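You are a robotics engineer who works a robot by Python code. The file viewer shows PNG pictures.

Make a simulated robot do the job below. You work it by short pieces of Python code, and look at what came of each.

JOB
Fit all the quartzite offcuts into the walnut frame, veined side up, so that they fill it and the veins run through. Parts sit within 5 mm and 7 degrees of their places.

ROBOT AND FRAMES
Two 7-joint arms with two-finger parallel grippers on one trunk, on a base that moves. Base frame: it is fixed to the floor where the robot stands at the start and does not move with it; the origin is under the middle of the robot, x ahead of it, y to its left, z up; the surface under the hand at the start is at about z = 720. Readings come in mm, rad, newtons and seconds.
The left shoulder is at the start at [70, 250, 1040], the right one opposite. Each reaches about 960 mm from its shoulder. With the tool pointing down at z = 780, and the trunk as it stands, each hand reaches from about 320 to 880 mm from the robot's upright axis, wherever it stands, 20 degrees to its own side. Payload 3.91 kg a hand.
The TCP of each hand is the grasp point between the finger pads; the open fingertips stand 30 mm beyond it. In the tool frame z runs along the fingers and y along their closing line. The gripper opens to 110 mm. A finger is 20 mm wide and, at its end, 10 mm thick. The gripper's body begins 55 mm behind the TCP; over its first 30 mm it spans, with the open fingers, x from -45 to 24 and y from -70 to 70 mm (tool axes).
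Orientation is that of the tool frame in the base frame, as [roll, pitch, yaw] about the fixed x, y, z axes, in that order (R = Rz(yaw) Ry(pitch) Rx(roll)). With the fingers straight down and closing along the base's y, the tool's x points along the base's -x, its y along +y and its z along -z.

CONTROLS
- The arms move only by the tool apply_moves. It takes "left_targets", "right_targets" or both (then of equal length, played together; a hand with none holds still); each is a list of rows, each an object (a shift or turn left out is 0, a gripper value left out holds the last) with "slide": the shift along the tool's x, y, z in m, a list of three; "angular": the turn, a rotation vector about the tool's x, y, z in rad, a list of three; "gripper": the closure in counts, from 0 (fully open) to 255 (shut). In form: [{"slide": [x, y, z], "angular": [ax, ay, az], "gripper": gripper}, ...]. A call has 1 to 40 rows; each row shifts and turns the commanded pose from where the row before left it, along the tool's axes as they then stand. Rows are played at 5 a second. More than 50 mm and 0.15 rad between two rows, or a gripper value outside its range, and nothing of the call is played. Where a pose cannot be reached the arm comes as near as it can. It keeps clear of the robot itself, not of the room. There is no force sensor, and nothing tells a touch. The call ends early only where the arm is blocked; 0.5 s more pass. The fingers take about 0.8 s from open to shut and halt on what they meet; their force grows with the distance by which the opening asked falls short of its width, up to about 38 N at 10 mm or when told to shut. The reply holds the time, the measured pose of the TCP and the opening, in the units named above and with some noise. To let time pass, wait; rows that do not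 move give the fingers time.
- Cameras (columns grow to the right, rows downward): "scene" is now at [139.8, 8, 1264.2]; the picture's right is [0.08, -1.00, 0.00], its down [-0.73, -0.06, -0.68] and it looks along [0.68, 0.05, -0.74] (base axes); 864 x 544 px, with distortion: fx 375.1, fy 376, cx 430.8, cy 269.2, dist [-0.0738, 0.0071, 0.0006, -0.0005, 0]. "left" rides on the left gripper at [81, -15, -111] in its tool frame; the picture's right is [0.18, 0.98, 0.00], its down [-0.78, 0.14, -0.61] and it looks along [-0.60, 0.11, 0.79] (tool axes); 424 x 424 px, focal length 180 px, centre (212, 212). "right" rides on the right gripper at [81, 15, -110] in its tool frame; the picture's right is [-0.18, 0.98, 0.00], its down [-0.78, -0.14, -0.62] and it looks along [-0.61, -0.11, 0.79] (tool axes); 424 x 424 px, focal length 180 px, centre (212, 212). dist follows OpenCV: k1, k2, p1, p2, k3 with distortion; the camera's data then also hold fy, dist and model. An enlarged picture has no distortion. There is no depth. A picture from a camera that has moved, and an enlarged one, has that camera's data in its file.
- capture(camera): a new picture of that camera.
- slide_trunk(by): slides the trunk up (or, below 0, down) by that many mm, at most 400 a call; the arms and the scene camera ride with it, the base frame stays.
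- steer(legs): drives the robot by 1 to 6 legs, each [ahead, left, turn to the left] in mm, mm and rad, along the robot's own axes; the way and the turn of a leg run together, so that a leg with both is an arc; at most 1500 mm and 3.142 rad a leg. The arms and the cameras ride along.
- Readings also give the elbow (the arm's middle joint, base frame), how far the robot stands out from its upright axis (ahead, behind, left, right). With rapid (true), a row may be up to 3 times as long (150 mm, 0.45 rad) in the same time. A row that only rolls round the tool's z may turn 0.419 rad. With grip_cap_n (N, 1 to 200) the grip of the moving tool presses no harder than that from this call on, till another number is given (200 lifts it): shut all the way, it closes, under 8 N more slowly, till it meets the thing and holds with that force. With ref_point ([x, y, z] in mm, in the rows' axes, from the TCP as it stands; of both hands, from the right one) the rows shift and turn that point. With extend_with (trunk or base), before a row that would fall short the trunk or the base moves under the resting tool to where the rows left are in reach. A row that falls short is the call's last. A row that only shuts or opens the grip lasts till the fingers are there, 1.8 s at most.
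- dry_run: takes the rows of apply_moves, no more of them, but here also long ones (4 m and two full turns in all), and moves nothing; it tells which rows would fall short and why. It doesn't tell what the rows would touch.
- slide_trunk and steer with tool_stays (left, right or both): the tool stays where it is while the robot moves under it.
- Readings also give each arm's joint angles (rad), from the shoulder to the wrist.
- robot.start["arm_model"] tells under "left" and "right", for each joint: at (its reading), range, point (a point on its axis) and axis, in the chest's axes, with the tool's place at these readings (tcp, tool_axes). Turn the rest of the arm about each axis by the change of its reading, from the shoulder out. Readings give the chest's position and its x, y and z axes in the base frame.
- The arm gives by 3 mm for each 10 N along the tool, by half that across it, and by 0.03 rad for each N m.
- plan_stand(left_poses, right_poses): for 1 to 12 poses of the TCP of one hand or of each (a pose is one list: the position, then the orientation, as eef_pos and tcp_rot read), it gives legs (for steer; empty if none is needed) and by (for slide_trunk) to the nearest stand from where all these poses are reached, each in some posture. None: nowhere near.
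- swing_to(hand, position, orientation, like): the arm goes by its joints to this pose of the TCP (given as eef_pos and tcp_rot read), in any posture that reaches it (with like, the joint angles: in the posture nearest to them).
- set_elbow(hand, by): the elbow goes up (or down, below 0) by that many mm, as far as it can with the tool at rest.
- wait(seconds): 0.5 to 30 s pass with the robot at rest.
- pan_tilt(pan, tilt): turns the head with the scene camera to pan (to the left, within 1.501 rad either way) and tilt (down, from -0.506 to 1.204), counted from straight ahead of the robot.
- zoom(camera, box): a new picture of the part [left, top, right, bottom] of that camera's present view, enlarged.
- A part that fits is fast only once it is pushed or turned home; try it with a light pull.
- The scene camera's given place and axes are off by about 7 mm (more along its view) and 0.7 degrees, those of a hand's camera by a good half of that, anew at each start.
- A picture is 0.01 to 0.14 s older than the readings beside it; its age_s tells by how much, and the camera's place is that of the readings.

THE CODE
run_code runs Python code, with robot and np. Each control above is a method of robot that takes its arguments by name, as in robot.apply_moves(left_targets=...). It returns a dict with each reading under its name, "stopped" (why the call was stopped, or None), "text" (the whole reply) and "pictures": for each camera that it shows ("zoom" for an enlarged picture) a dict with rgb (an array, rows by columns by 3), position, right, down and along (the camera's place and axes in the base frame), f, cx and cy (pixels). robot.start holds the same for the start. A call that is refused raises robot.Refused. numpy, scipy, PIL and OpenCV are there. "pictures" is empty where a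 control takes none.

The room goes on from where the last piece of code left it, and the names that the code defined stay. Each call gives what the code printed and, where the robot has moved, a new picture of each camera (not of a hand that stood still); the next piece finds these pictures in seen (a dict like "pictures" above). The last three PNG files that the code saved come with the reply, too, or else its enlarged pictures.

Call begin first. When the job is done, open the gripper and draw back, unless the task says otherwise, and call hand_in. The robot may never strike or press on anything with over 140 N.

Request:
begin()

```text
The code runs in /workdir/runs/start0.
time: 0.0
left_eef_pos: [510.0, 363.7, 1055.7]
left_tcp_rot: [-3.141, 0.001, -3.14]
left_finger_gap: 110.0
left_joint angles: [1.766, 1.087, -1.25, 1.85, 1.812, -2.011, 0.831]
left_elbow: [269.9, 595.1, 1087.5]
right_eef_pos: [566.4, -111.6, 1046.1]
right_tcp_rot: [-3.14, -0.001, 3.141]
right_finger_gap: 109.9
right_joint angles: [1.653, 0.483, -1.157, 1.667, -1.447, 2.011, -1.916]
right_elbow: [431.7, -420.1, 1078.1]
trunk travel left (down, up): [-475.0, 465.0]
robot x, y, heading: [1.3, 0.4, -0.002]
stands out: [618.0, 290.0, 676.0, 500.0]
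chest position: [4.2, 0.7, 1039.6]
chest axes: [[1.0, 0.0, -0.0039], [0.0, 1.0, -0.0009], [0.0039, 0.0009, 1.0]]
head pan, tilt: [0.08, 0.822]
at 0 s; pictures: scene, right, left
```

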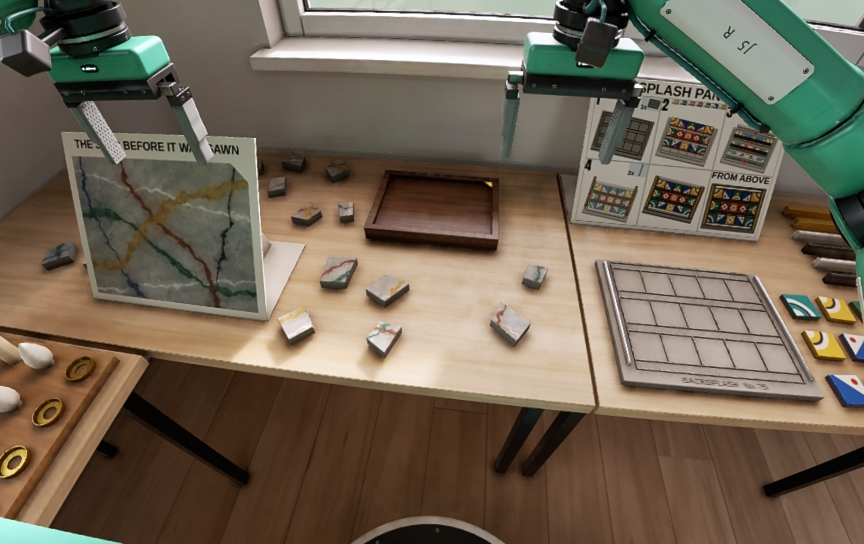

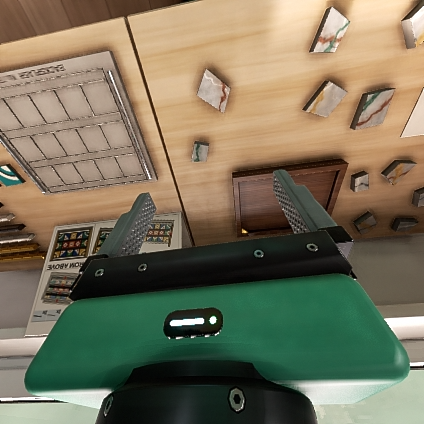

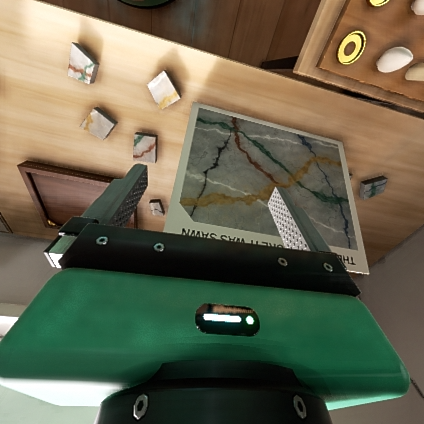

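```python
import pprint, os
from PIL import Image
print(robot.start.keys())
pprint.pprint(robot.start["arm_model"])
for k,v in robot.start['pictures'].items():
    print(k,{a:b for a,b in v.items() if a!='rgb'})
def save(p,name,scale=1):
    im=Image.fromarray(p['rgb'] if isinstance(p,dict) else p)
    if scale!=1: im=im.resize((int(im.width*scale),int(im.height*scale)),Image.LANCZOS)
    im.save(name)
z=robot.zoom(camera='scene',box=[50,120,290,330]); zcard=z['pictures']['zoom']; save(zcard,'a.png')
print({a:b for a,b in zcard.items() if a!='rgb'},zcard['rgb'].shape)
z=robot.zoom(camera='scene',box=[240,130,520,270]); save(z['pictures']['zoom'],'b.png')
z=robot.zoom(camera='scene',box=[260,230,570,380]); save(z['pictures']['zoom'],'c.png')
print(z['text'])
```

```text
dict_keys(['stopped', 'text', 'time', 'left_eef_pos', 'left_tcp_rot', 'left_finger_gap', 'left_joint angles', 'left_elbow', 'right_eef_pos', 'right_tcp_rot', 'right_finger_gap', 'right_joint angles', 'right_elbow', 'trunk travel left (down, up)', 'robot x, y, heading', 'stands out', 'chest position', 'chest axes', 'head pan, tilt', 'pictures', 'arm_model'])
{'left': {'at': [1.76558,
                 1.08821,
                 -1.25018,
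                 1.85022,
                 1.81095,
                 -2.01132,
                 0.83043],
          'axis': [[0.0, -1.0, -0.0009],
                   [-0.1974, -0.0009, 0.9803],
                   [-0.455, -0.8857, -0.0925],
                   [0.4611, -0.1455, -0.8753],
                   [-0.6068, 0.668, -0.4307],
                   [-0.7385, -0.6742, -0.0053],
                   [-0.0071, -0.0001, 1.0]],
          'point': [[65.9, 173.4, 0.8],
                    [65.9, 249.0, 0.8],
                    [120.5, 355.3, 11.9],
                    [263.2, 594.5, 47.3],
                    [348.0, 530.0, 102.7],
                    [500.7, 361.9, 211.0],
                    [501.0, 361.9, 156.0]],
          'range': [[-1.15192, 2.96706],
                    [-0.40143, 2.56563],
                    [-2.56563, 2.56563],
                    [0.03491, 2.51327],
                    [-2.86234, 2.86234],
                    [-2.00713, 2.00713],
                    [-3.00197, 3.00197]],
          'slides': [False, False, False, False, False, False, False],
          'tcp': [502.0, 361.9, 21.0],
          'tool_axes': [[-1.0, 0.0005, -0.0071],
                        [0.0005, 1.0, 0.0001],
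                        [0.0071, 0.0001, -1.0]]},
 'right': {'at': [1.65283,
                  0.48415,
                  -1.15646,
                  1.66661,
                  -1.44758,
                  2.01132,
                  -1.91672],
           'axis': [[0.0, -1.0, -0.0009],
                    [0.0858, 0.0009, -0.9963],
                    [0.8818, -0.4655, 0.0755],
                    [-0.2652, -0.3572, 0.8956],
                    [0.3038, 0.8506, 0.4292],
                    [-0.9408, 0.339, -0.0061],
                    [0.0068, 0.0009, -1.0]],
           'point': [[65.9, -175.4, 0.4],
                     [65.9, -251.0, 0.4],
                     [171.8, -306.8, 9.4],
                     [426.5, -421.0, 39.3],
                     [480.7, -328.0, 92.5],
                     [557.2, -114.0, 200.5],
                     [557.5, -113.9, 145.5]],
           'range': [[-1.15192, 2.96706],
                     [-0.40143, 2.56563],
                     [-2.56563, 2.56563],
                     [0.03491, 2.51327],
                     [-2.86234, 2.86234],
                     [-2.00713, 2.00713],
                     [-3.00197, 3.00197]],
           'slides': [False, False, False, False, False, False, False],
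           'tcp': [558.5, -113.8, 10.5],
           'tool_axes': [[-1.0, 0.0001, -0.0068],
                         [0.0001, 1.0, 0.0009],
                         [0.0068, 0.0009, -1.0]]}}
scene {'position': array([ 139.8,    8. , 1264.2]), 'right': array([ 8.090e-02, -9.967e-01,  6.000e-04]), 'down': array([-0.7328, -0.0599, -0.6778]), 'along': array([ 0.6756,  0.0544, -0.7352]), 'f': 375.1, 'cx': 430.8, 'cy': 269.2, 'fy': 376.0, 'dist': array([-0.0738,  0.0071,  0.0006, -0.0005,  0.    ]), 'model': 'radial', 'age_s': 0.099}
right {'position': array([ 484.1,  -98. , 1155.2]), 'right': array([ 1.784e-01,  9.840e-01, -8.000e-04]), 'down': array([ 0.7769, -0.1404,  0.6137]), 'along': array([ 0.6037, -0.1101, -0.7895]), 'f': 180.3, 'cx': 212.0, 'cy': 212.0, 'age_s': 0.092}
left {'position': array([ 430. ,  349.7, 1167.8]), 'right': array([-0.1782,  0.984 , -0.0022]), 'down': array([0.7761, 0.1418, 0.6145]), 'along': array([ 0.605 ,  0.1078, -0.7889]), 'f': 180.3, 'cx': 212.0, 'cy': 212.0, 'age_s': 0.1}
{'position': array([ 139.8,    8. , 1264.2]), 'right': array([ 8.090e-02, -9.967e-01,  6.000e-04]), 'down': array([-0.7328, -0.0599, -0.6778]), 'along': array([ 0.6756,  0.0544, -0.7352]), 'f': 888.6, 'cx': 1096.2, 'cy': 388.5, 'age_s': 0.099} (544, 864, 3)
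2.73 times; it has an f, cx and cy of its own
at 0 s; pictures: a.png, b.png, c.png
```

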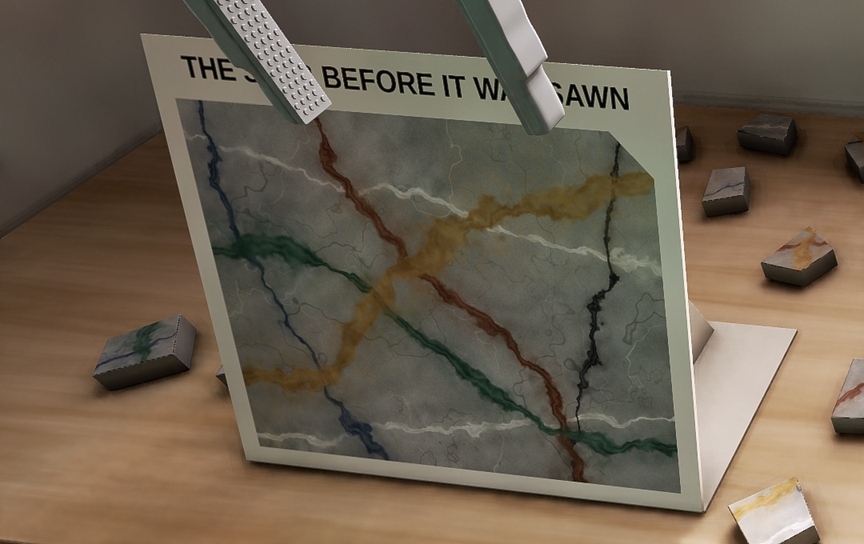

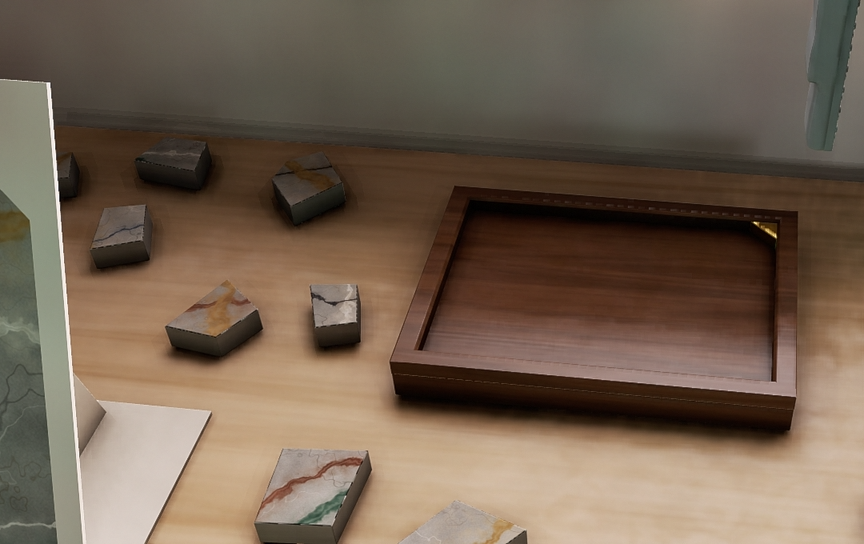

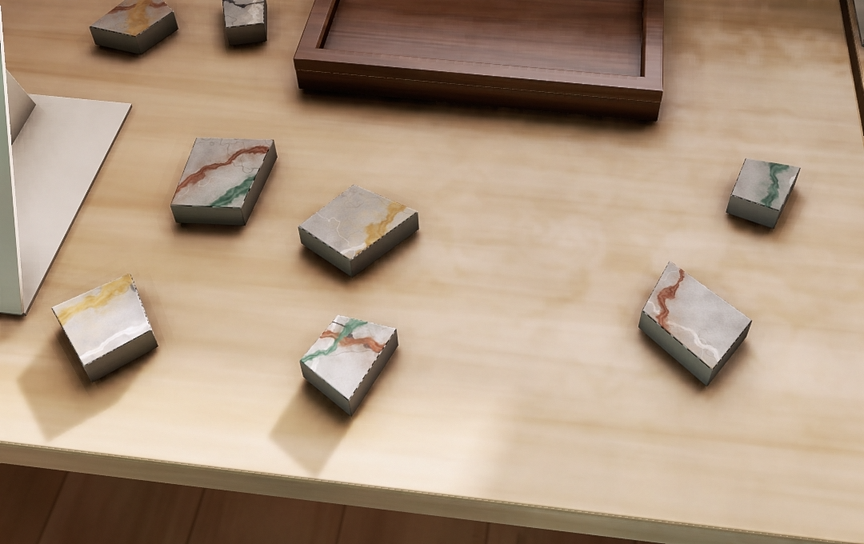

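```python
import cv2, pickle, time
from scipy.spatial.transform import Rotation as Rot
def cam(p):
    return np.array(p['position'],float), np.array([p['right'],p['down'],p['along']],float)
def proj(p,P):
    P=np.asarray(P,float); c,R=cam(p)
    q=(P-c)@R.T
    x=q[...,0]/q[...,2]; y=q[...,1]/q[...,2]
    if 'dist' in p and p['dist'] is not None:
        k1,k2,p1,p2,k3=p['dist']; r2=x*x+y*y
        d=1+k1*r2+k2*r2**2+k3*r2**3
        x,y=x*d+2*p1*x*y+p2*(r2+2*x*x), y*d+p1*(r2+2*y*y)+2*p2*x*y
    u=np.stack([p['f']*x+p['cx'],p.get('fy',p['f'])*y+p['cy']],-1)
    u[q[...,2]<=1]=-1e4
    return u
def ray(p,uv):
    uv=np.asarray(uv,float); c,R=cam(p)
    x=(uv[...,0]-p['cx'])/p['f']; y=(uv[...,1]-p['cy'])/p.get('fy',p['f'])
    if 'dist' in p and p['dist'] is not None:
        k1,k2,p1,p2,k3=p['dist']; x0,y0=x.copy(),y.copy()
        for i in range(20):
            r2=x*x+y*y; d=1+k1*r2+k2*r2**2+k3*r2**3
            x,y=(x0-(2*p1*x*y+p2*(r2+2*x*x)))/d,(y0-(p1*(r2+2*y*y)+2*p2*x*y))/d
    d=np.stack([x,y,np.ones_like(x)],-1)@R
    return c,d
def back(p,uv,z):
    c,d=ray(p,uv); t=(z-c[2])/d[...,2]
    return c+d*t[...,None]
def ortho(p,x0,x1,y0,y1,z,s,interp=cv2.INTER_CUBIC):
    # up = +x, left=+y ; pixel (u,v): y=y1-u/s ; x=x1-v/s
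    W=int(round((y1-y0)*s));H=int(round((x1-x0)*s))
    u,v=np.meshgrid(np.arange(W),np.arange(H))
    P=np.stack([x1-v/s,y1-u/s,np.full(u.shape,float(z))],-1)
    m=proj(p,P).astype(np.float32)
    return cv2.remap(p['rgb'],m[...,0],m[...,1],interp)
def grid(im,x0,x1,y0,y1,s,step=50):
    im=im.copy()
    for x in np.arange(np.ceil(x0/step)*step,x1,step):
        v=int(round((x1-x)*s)); cv2.line(im,(0,v),(8,v),(0,255,255),1); cv2.putText(im,str(int(x)),(10,v+4),0,0.35,(0,255,255),1)
    for y in np.arange(np.ceil(y0/step)*step,y1,step):
        u=int(round((y1-y)*s)); cv2.line(im,(u,0),(u,8),(0,255,255),1); cv2.putText(im,str(int(y)),(u-10,20),0,0.35,(0,255,255),1)
    return im
s0=robot.start['pictures']['scene']
save(grid(ortho(s0,350,1150,-400,1000,740,0.9),350,1150,-400,1000,0.9),'a.png')
print(back(zcard,np.array([[247,460],[703,512],[797,329]]),720))
```

```text
[[511.17214656 698.02628764 720.        ]
 [492.65865825 327.50668479 720.        ]
 [689.84481294 318.74562973 720.        ]]
at 0 s; pictures: a.png
```

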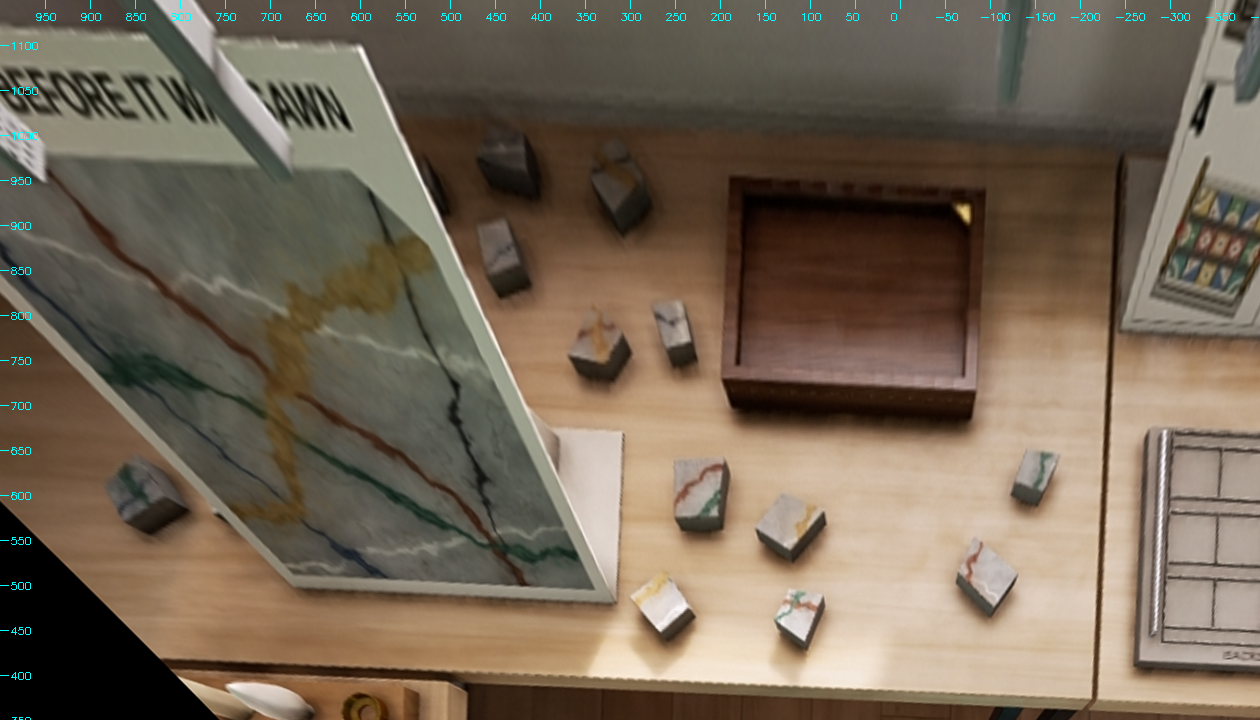

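```python
cardz=[]
for b in ([60,140,180,240],[150,140,270,240],[70,220,190,320],[160,220,280,320]):
    cardz.append(robot.zoom(camera='scene',box=b)['pictures']['zoom'])
from scipy.optimize import least_squares
# card pose from outer corners
uv=np.array([[141,34],[670,70],[703,512],[247,460]],float)
def cardpts(q):
    x,y,a,t,w,h=q
    ex=np.array([np.sin(a),-np.cos(a),0]); n=np.array([np.cos(a),np.sin(a),0])
    up=n*np.sin(t)+np.array([0,0,np.cos(t)])
    o=np.array([x,y,720.])
    return np.array([o+up*h,o+up*h+ex*w,o+ex*w,o])
r=least_squares(lambda q:(proj(zcard,cardpts(q))-uv).ravel(),[511,698,0,0.3,370,300]); print(r.x,r.fun,cardpts(r.x))
cardq=r.x
r=robot.slide_trunk(by=400); print(r['text'])
```

```text
[ 5.11213695e+02  6.98342645e+02 -5.01033332e-02  5.16824869e-01
  3.71906051e+02  3.07934591e+02] [ 0.34916503 -0.07901515 -0.64930793  0.0435597   0.73853255  0.12259341
 -0.38355497 -0.09057321] [[663.18006869 690.72224517 987.71601261]
 [644.5541311  319.28290216 987.71601261]
 [492.58775737 326.90330169 720.        ]
 [511.21369496 698.3426447  720.        ]]
time: 5.5
left_eef_pos: [510.2, 365.4, 1455.2]
left_tcp_rot: [-3.139, -0.001, -3.14]
left_finger_gap: 110.0
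left_joint angles: [1.752, 1.093, -1.241, 1.857, 1.806, -2.011, 0.831]
left_elbow: [267.4, 594.6, 1483.2]
right_eef_pos: [567.4, -112.7, 1445.4]
right_tcp_rot: [-3.14, -0.001, 3.141]
right_finger_gap: 109.9
right_joint angles: [1.644, 0.485, -1.154, 1.674, -1.452, 2.012, -1.915]
right_elbow: [430.0, -420.1, 1476.7]
trunk travel left (down, up): [-875.0, 65.0]
robot x, y, heading: [1.3, 0.4, -0.002]
stands out: [619.0, 290.0, 677.0, 501.0]
chest position: [7.1, 1.9, 1441.0]
chest axes: [[1.0, 0.0, -0.0041], [0.0, 1.0, -0.0009], [0.0041, 0.0009, 1.0]]
head pan, tilt: [0.08, 0.822]
at 5 s; pictures: scene, right, left, 006_zoom.png, 007_zoom.png, 008_zoom.png
```

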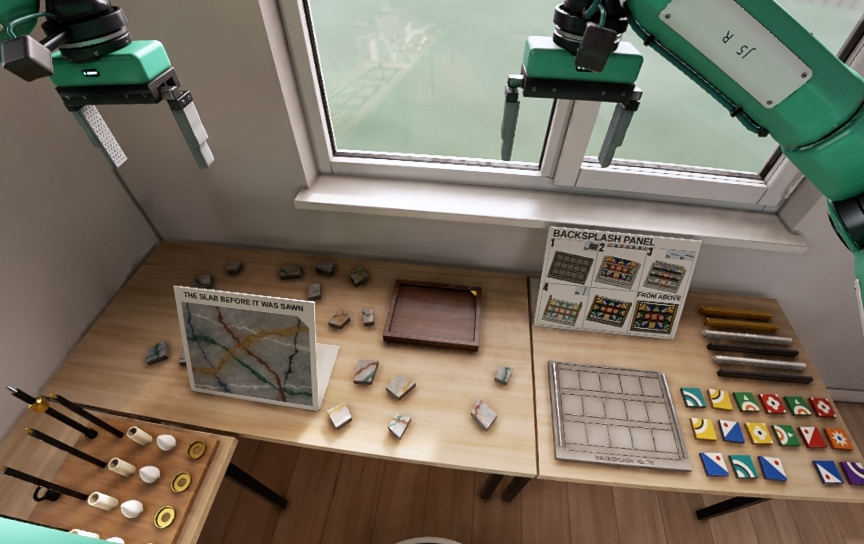

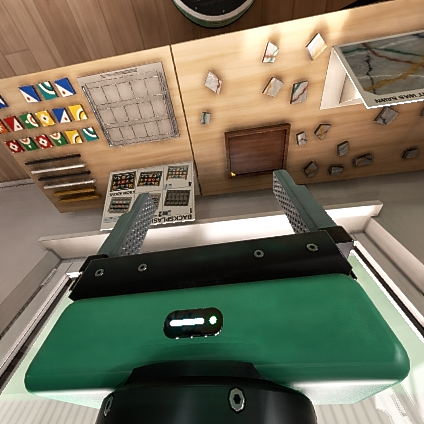

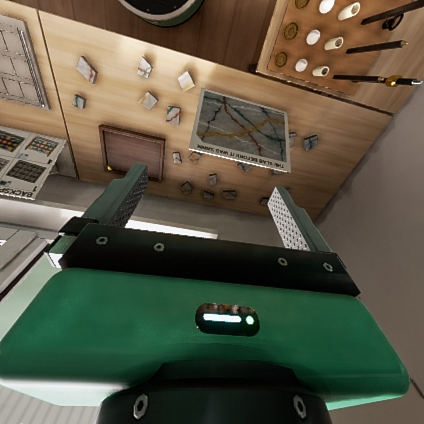

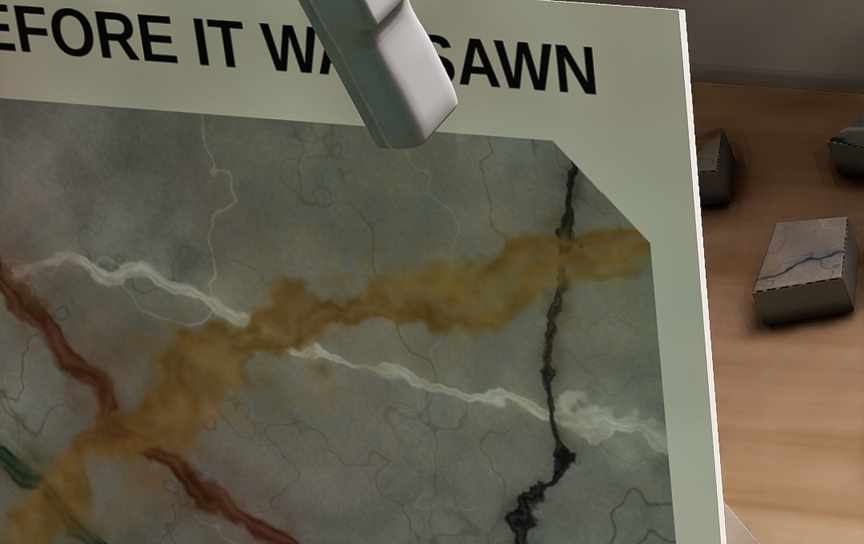

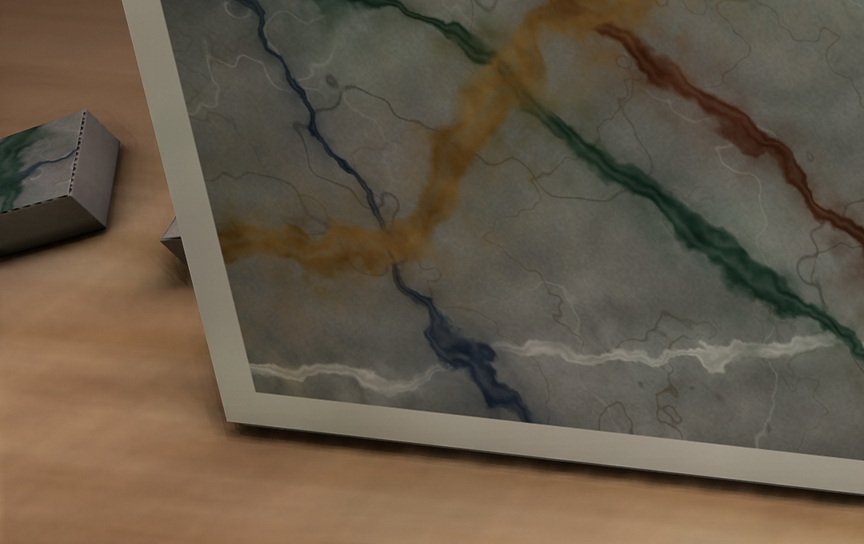

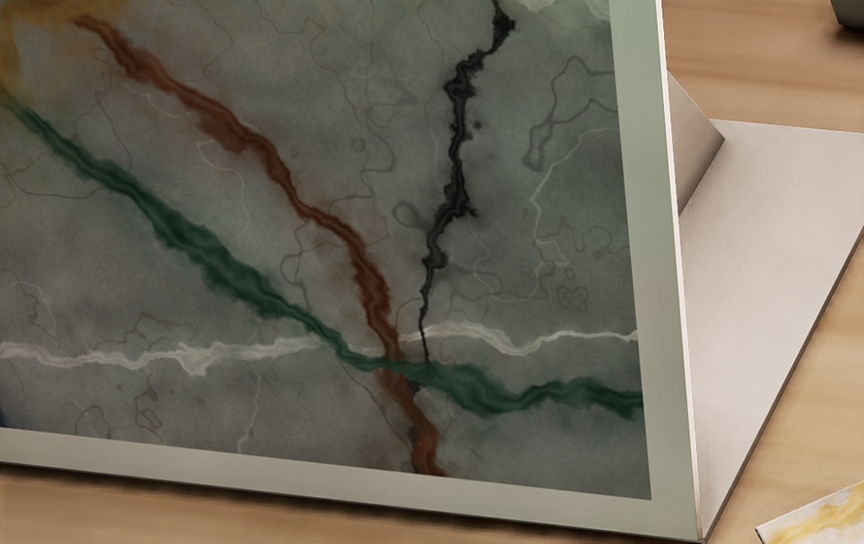

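```python
def zoom(c,box):
    return robot.zoom(camera=c,box=[int(round(b)) for b in box])['pictures']['zoom']
zc2=zoom('scene',[160,280,340,415])
zr=zoom('right',[280,60,424,204])
zs=zoom('scene',[130,240,400,380])
save(zc2,'a.png');save(zr,'b.png');save(zs,'c.png')
```

```text
at 5 s; pictures: a.png, b.png, c.png
```

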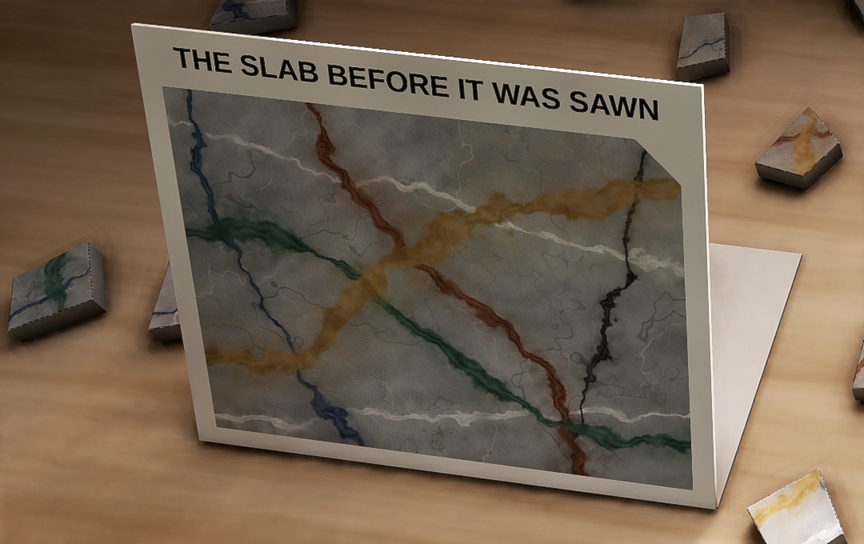

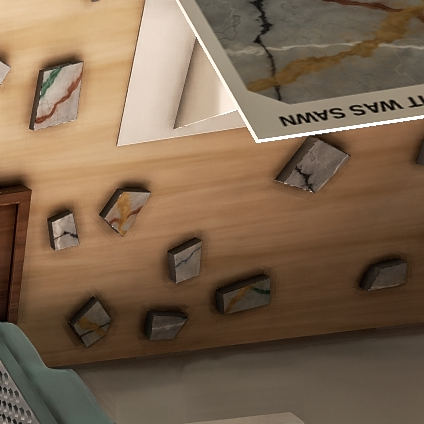

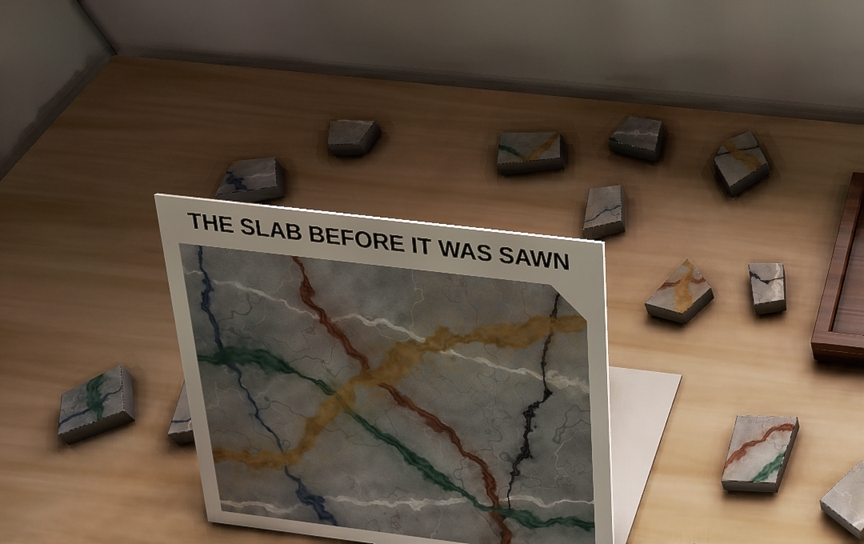

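```python
def cardplane(p,q,s=4):
    x,y,a,t,w,h=q
    ex=np.array([np.sin(a),-np.cos(a),0]); n=np.array([np.cos(a),np.sin(a),0])
    up=n*np.sin(t)+np.array([0,0,np.cos(t)])
    o=np.array([x,y,720.])
    u,v=np.meshgrid(np.arange(int(w*s)),np.arange(int(h*s)))
    P=o+ex*(u/s)[...,None]+up*(h-v/s)[...,None]
    m=proj(p,P).astype(np.float32)
    return cv2.remap(p['rgb'],m[...,0],m[...,1],cv2.INTER_CUBIC), cv2.remap(np.ones(p['rgb'].shape[:2],np.float32),m[...,0],m[...,1],cv2.INTER_LINEAR)
acc=0;ws=0
for p in cardz:
    im,m=cardplane(p,cardq)
    w=cv2.distanceTransform((m>0.999).astype(np.uint8),cv2.DIST_L2,3); w=np.minimum(w,150)**2+1e-9*m
    acc=acc+im*w[...,None]; ws=ws+w
cardim=(acc/np.maximum(ws,1e-9)[...,None]).astype(np.uint8)
save(np.clip(cardim*1.6,0,255).astype(np.uint8),'a.png')
print(cardim.shape)
S={}
def upd(r):
    for k,v in r.items():
        if k not in('pictures','text'): S[k]=v
    return r
upd(r)
def pose(h):
    return np.array(S[h+'_eef_pos'],float), Rot.from_euler('xyz',S[h+'_tcp_rot']).as_matrix()
def Rdown(yaw=0,tilt=0):
    # yaw=0: tool x=-X, y=+Y ; tilt about tool y
    return Rot.from_euler('z',yaw).as_matrix()@np.diag([-1.,1,-1])@Rot.from_euler('y',tilt).as_matrix()
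def mkrows(p0,R0,p1,R1,step=40,astep=0.12,grip=None):
    rv=Rot.from_matrix(R0.T@R1).as_rotvec()
    n=max(1,int(np.ceil(max(np.linalg.norm(p1-p0)/step,np.linalg.norm(rv)/astep))))
    rows=[];R=R0.copy();dR=Rot.from_rotvec(rv/n).as_matrix()
    for i in range(n):
        row={'slide':(R.T@(p1-p0)/n/1000).tolist(),'angular':(rv/n).tolist()}
        if grip is not None: row['gripper']=grip
        rows.append(row);R=R@dR
    return rows
def eul(R): return Rot.from_matrix(R).as_euler('xyz').tolist()
p0,R0=pose('left')
rows=mkrows(p0,R0,np.array([760,550,1300.]),Rdown(0))
print(robot.dry_run(left_targets=rows))
```

```text
(1231, 1487, 3)
{'stopped': None, 'text': 'every row is in reach', 'every row is in reach': '', 'pictures': {}}
at 5 s; pictures: scene, a.png
```

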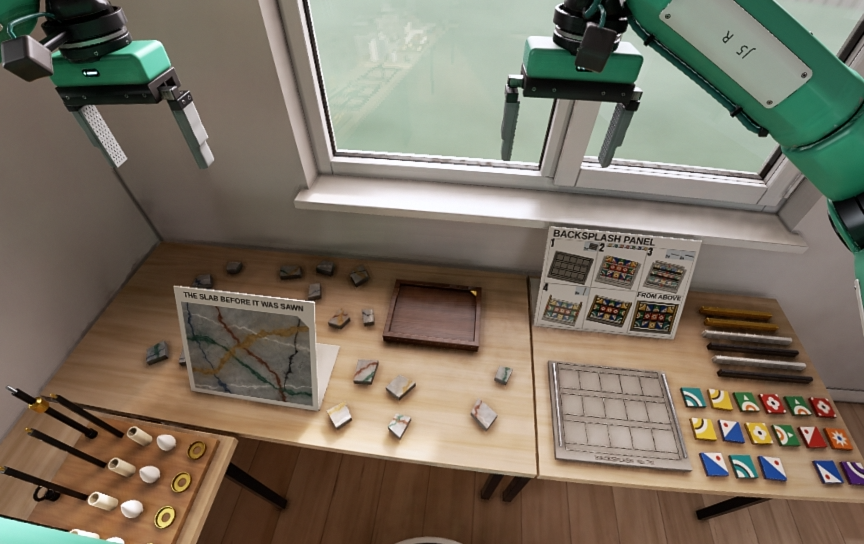

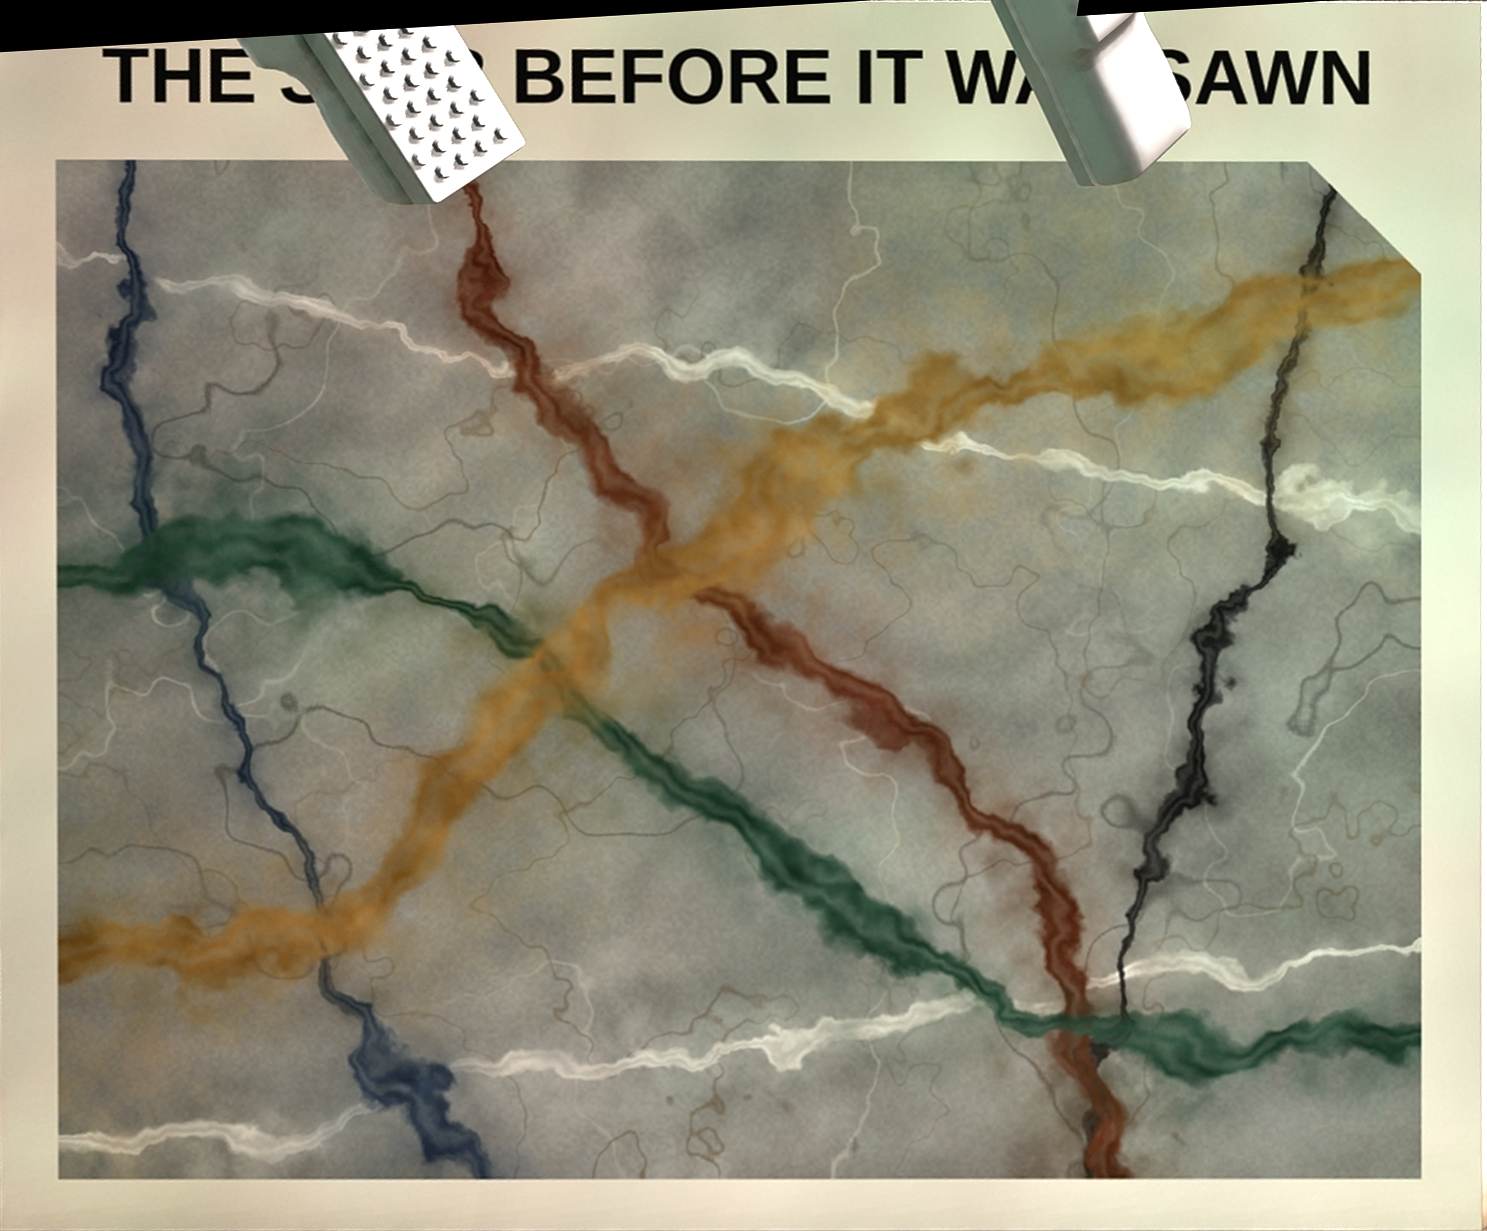

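```python
def tri(obs):
    A=np.zeros((3,3));b=np.zeros(3)
    for p,uv in obs:
        c,d=ray(p,np.array(uv,float)); d=d/np.linalg.norm(d)
        M=np.eye(3)-np.outer(d,d);A+=M;b+=M@c
    return np.linalg.solve(A,b)
s1=seen['scene']
print('sill front top left',tri([(s0,(250,57)),(s1,(295,197))]))
print('sill front bot left',tri([(s0,(252,70)),(s1,(296,207))]))
print('sill back left',tri([(s0,(284,38)),(s1,(318,177))]))
print('table',back(s1,np.array([[161,241],[528,277],[535,478],[235,437],[50,395],[100,410]]),720))
def move(h,p1,R1=None,step=40,astep=0.12,grip=None,check=True,**kw):
    p0,R0=pose(h)
    if R1 is None: R1=R0
    rows=mkrows(p0,R0,np.array(p1,float),R1,step,astep,grip)
    if check:
        d=robot.dry_run(**{h+'_targets':rows})
        if 'every row is in reach' not in d['text']:
            raise RuntimeError(d['text'])
    r=upd(robot.apply_moves(**{h+'_targets':rows},**kw))
    p,R=pose(h)
    e=Rot.from_matrix(R1@R.T).as_rotvec()
    if r['stopped']: print('STOPPED',r['stopped'])
    print(h,'at',p,'err',np.round(np.array(p1)-p,1),np.round(e,3),'gap',S[h+'_finger_gap'])
    return r
r=move('left',[760,550,1300.],Rdown(0)); print(r['text'])
zl=zoom('left',[60,0,364,200]); save(zl,'a.png',2)
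```

```text
sill front top left [1031.99974869  498.80609336  983.71278966]
sill front bot left [1013.31167751  494.32303646  960.55371961]
sill back left [1121.08803491  447.26337911  999.00202931]
table [[1074.0578798  1124.21855401  720.        ]
 [1002.38324718 -252.51484106  720.        ]
 [ 377.65070079 -215.14380647  720.        ]
 [ 406.36170556  518.67425512  720.        ]
 [ 447.77560468 1104.56057565  720.        ]
 [ 427.84290784  922.7492217   720.        ]]
left at [ 757.9  545.4 1300.3] err [ 2.1  4.6 -0.3] [-0.004  0.     0.002] gap 110.0
time: 8.6
left_eef_pos: [757.9, 545.4, 1300.3]
left_tcp_rot: [3.138, 0.0, 3.14]
left_finger_gap: 110.0
left_joint angles: [1.625, 0.707, -1.499, 0.63, 1.506, -1.663, -0.08]
left_elbow: [388.0, 494.3, 1461.9]
right_eef_pos: [565.5, -111.7, 1445.2]
right_tcp_rot: [-3.14, -0.001, 3.141]
right_finger_gap: 109.9
right_joint angles: [1.648, 0.485, -1.152, 1.676, -1.449, 2.014, -1.909]
right_elbow: [430.7, -418.0, 1478.9]
left joints allow a turn about the tool's z of: [2.793, -2.967]
trunk travel left (down, up): [-875.0, 65.0]
robot x, y, heading: [1.3, 0.4, -0.002]
stands out: [804.0, 290.0, 616.0, 500.0]
chest position: [7.0, 1.4, 1440.7]
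chest axes: [[1.0, -0.0001, -0.0045], [0.0001, 1.0, -0.001], [0.0045, 0.001, 1.0]]
head pan, tilt: [0.08, 0.822]
at 9 s; pictures: scene, left, a.png
```

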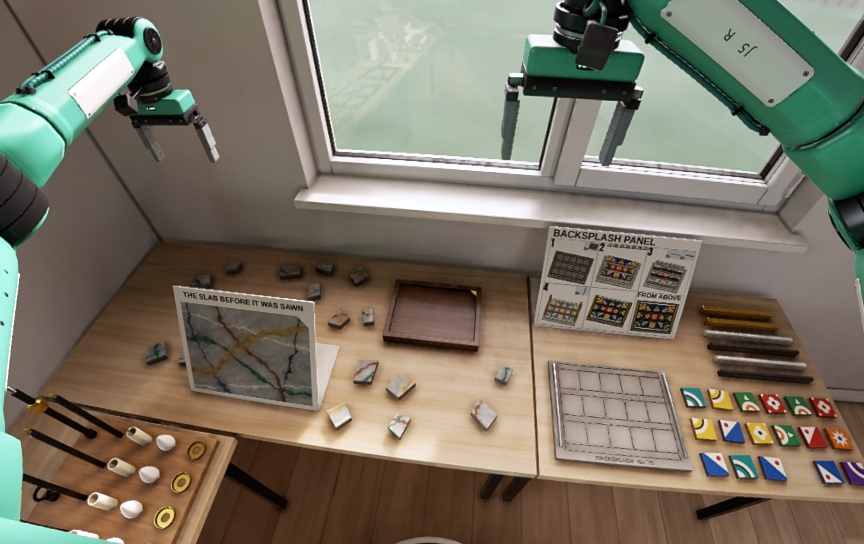

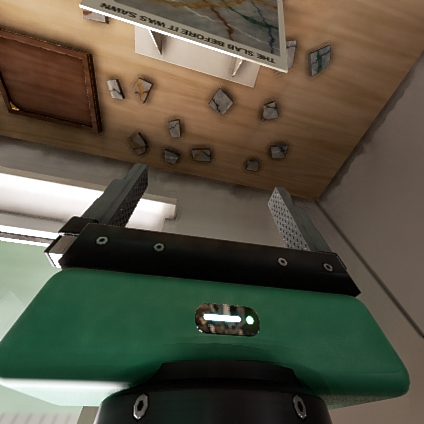

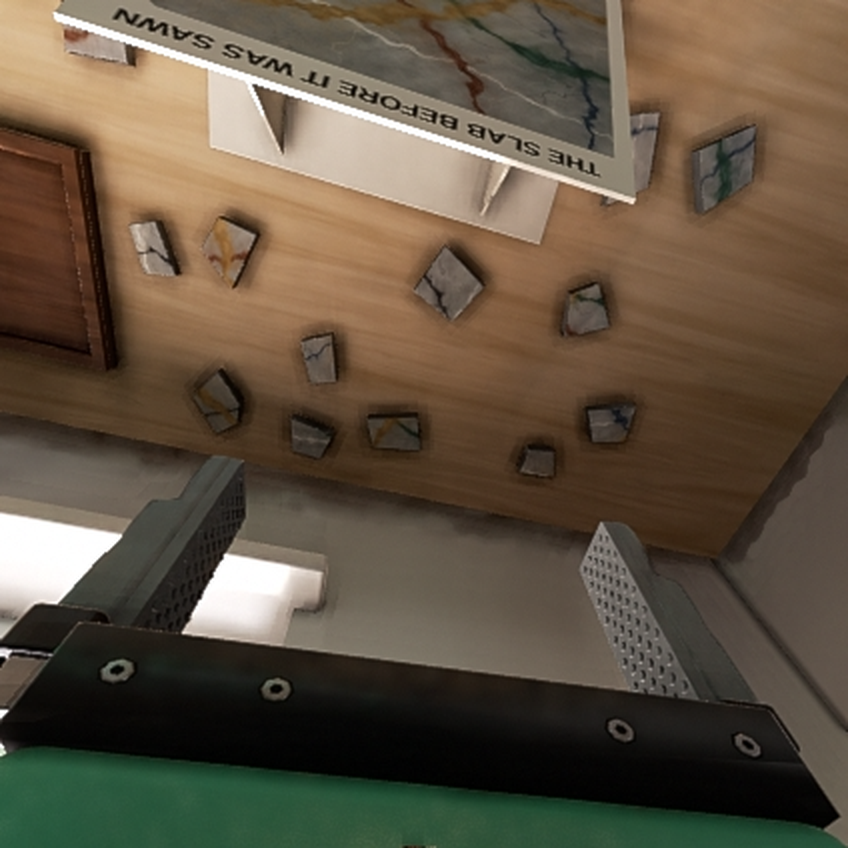

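```python
zl=zoom('left',[95,0,345,200])
def gam(im,g=0.7): return (255*(im/255.)**g).astype(np.uint8)
save(grid(gam(ortho(zl,500,1100,150,1000,740,1.6)),500,1100,150,1000,1.6),'a.png')
```

```text
at 9 s; pictures: a.png
```

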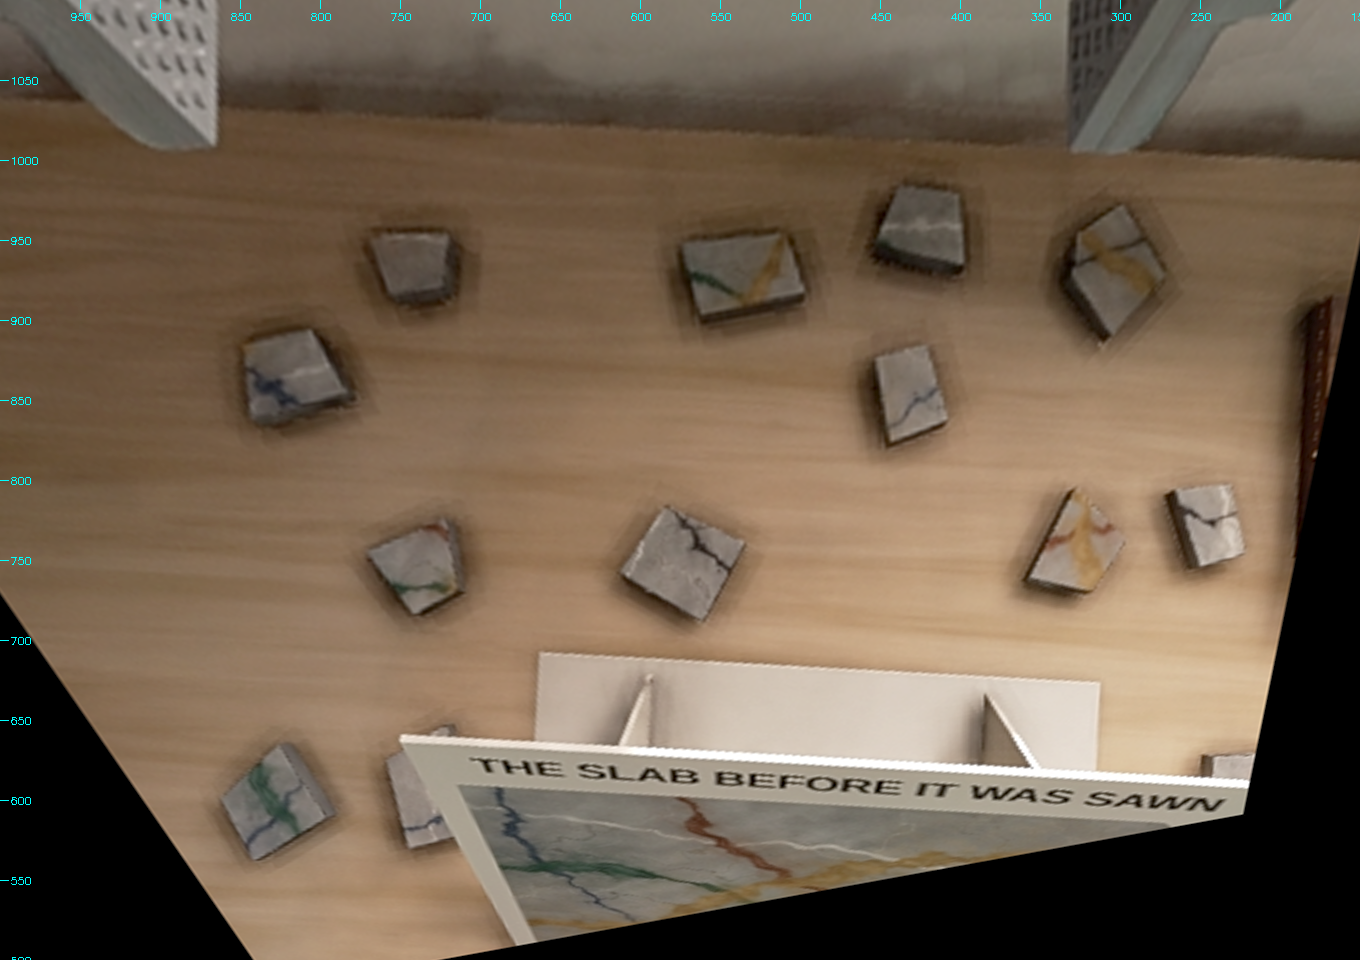

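```python
zl_high=zl
r=upd(robot.pan_tilt(pan=0.5,tilt=1.2)); s2=r['pictures']['scene']
print(r['text'])
zb=zoom('right',[130,0,330,120]); save(zb,'a.png',1.5)
```

```text
Traceback (most recent call last):
  File "code8", line 3, in <module>
    r=upd(robot.pan_tilt(pan=0.5,tilt=1.2)); s2=r['pictures']['scene']
                                                ~~~~~~~~~~~~~^^^^^^^^^
KeyError: 'scene'
at 10 s; pictures: scene
```

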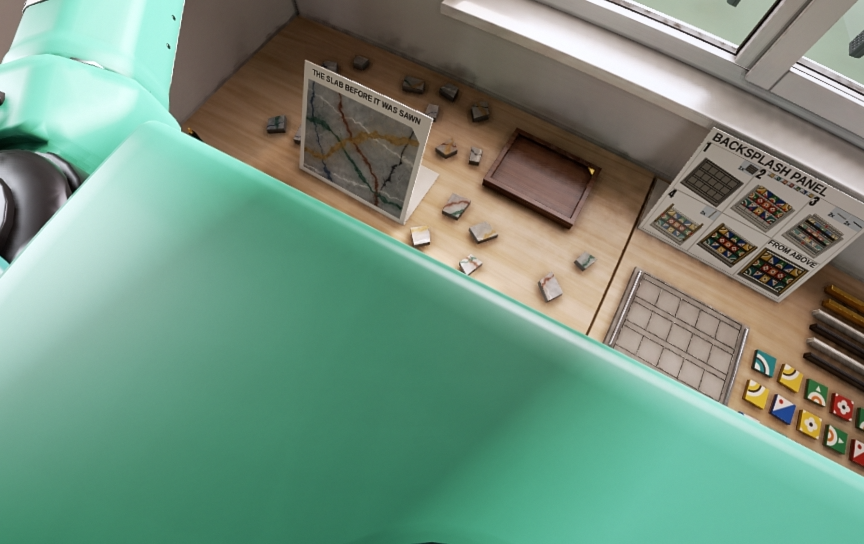

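```python
upd(robot.pan_tilt(pan=0.25,tilt=0.822))
p0,R0=pose('right')
for yaw in (2.6,-2.6):
    print(yaw,robot.dry_run(right_targets=mkrows(p0,R0,np.array([600,-150,1250.]),Rdown(yaw)))['text'])
```

```text
2.6 right hand would fall short: row 10, 11, 12, 13, 14, 15, 16, 17, 18, 19, 20, 21, 22 (row 10: joint 7 at its end (1 is at the shoulder); short by 9.0 mm and 0.122 rad; another posture of the arm reaches the last pose; with extend_with the robot looks for a place from which the rows are in reach)
-2.6 every row is in reach
at 11 s; pictures: scene
```

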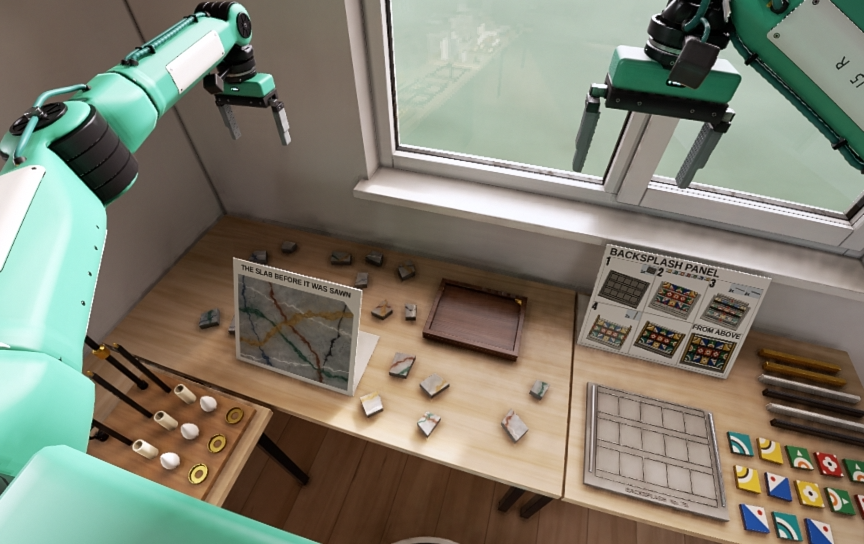

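```python
r=move('right',[560,-250,1300.],Rdown(2.2-2*np.pi+1.2,0))
rb1=r['pictures']['right']
save(rb1,'a.png',2)
```

```text
right at [ 559.5 -251.  1301.9] err [ 0.5  1.  -1.9] [-0.001 -0.002  0.   ] gap 109.9
Traceback (most recent call last):
  File "code10", line 3, in <module>
    rb1=r['pictures']['right']
        ~~~~~~~~~~~~~^^^^^^^^^
KeyError: 'right'
at 17 s; pictures: scene, right
```

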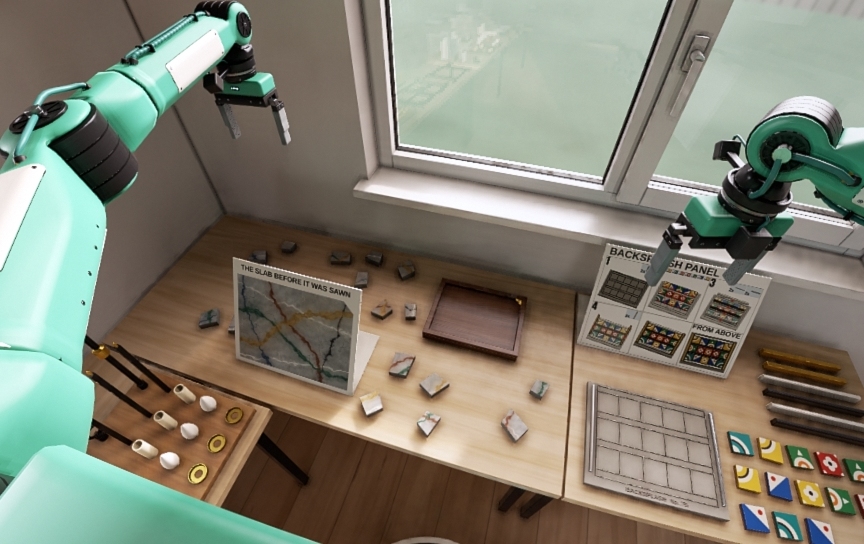

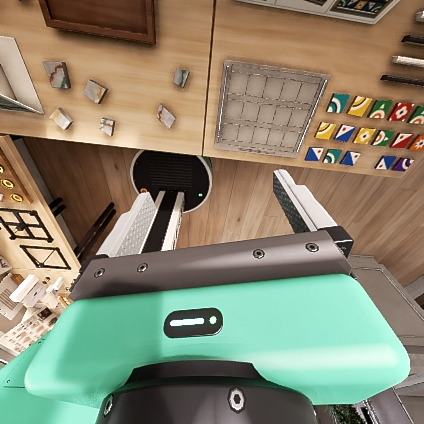

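```python
rb1=seen['right']
def cap(c):
    r=robot.capture(camera=c); upd(r); return r['pictures'][c]
r=move('right',[500,-250,1300.],Rdown(-2.88-0.45,-0.6))
rb2=cap('right')
save(rb2,'a.png',2)
```

```text
right at [ 498.7 -250.5 1299.1] err [1.3 0.5 0.9] [0.007 0.001 0.001] gap 109.9
at 19 s; pictures: scene, right, a.png
```

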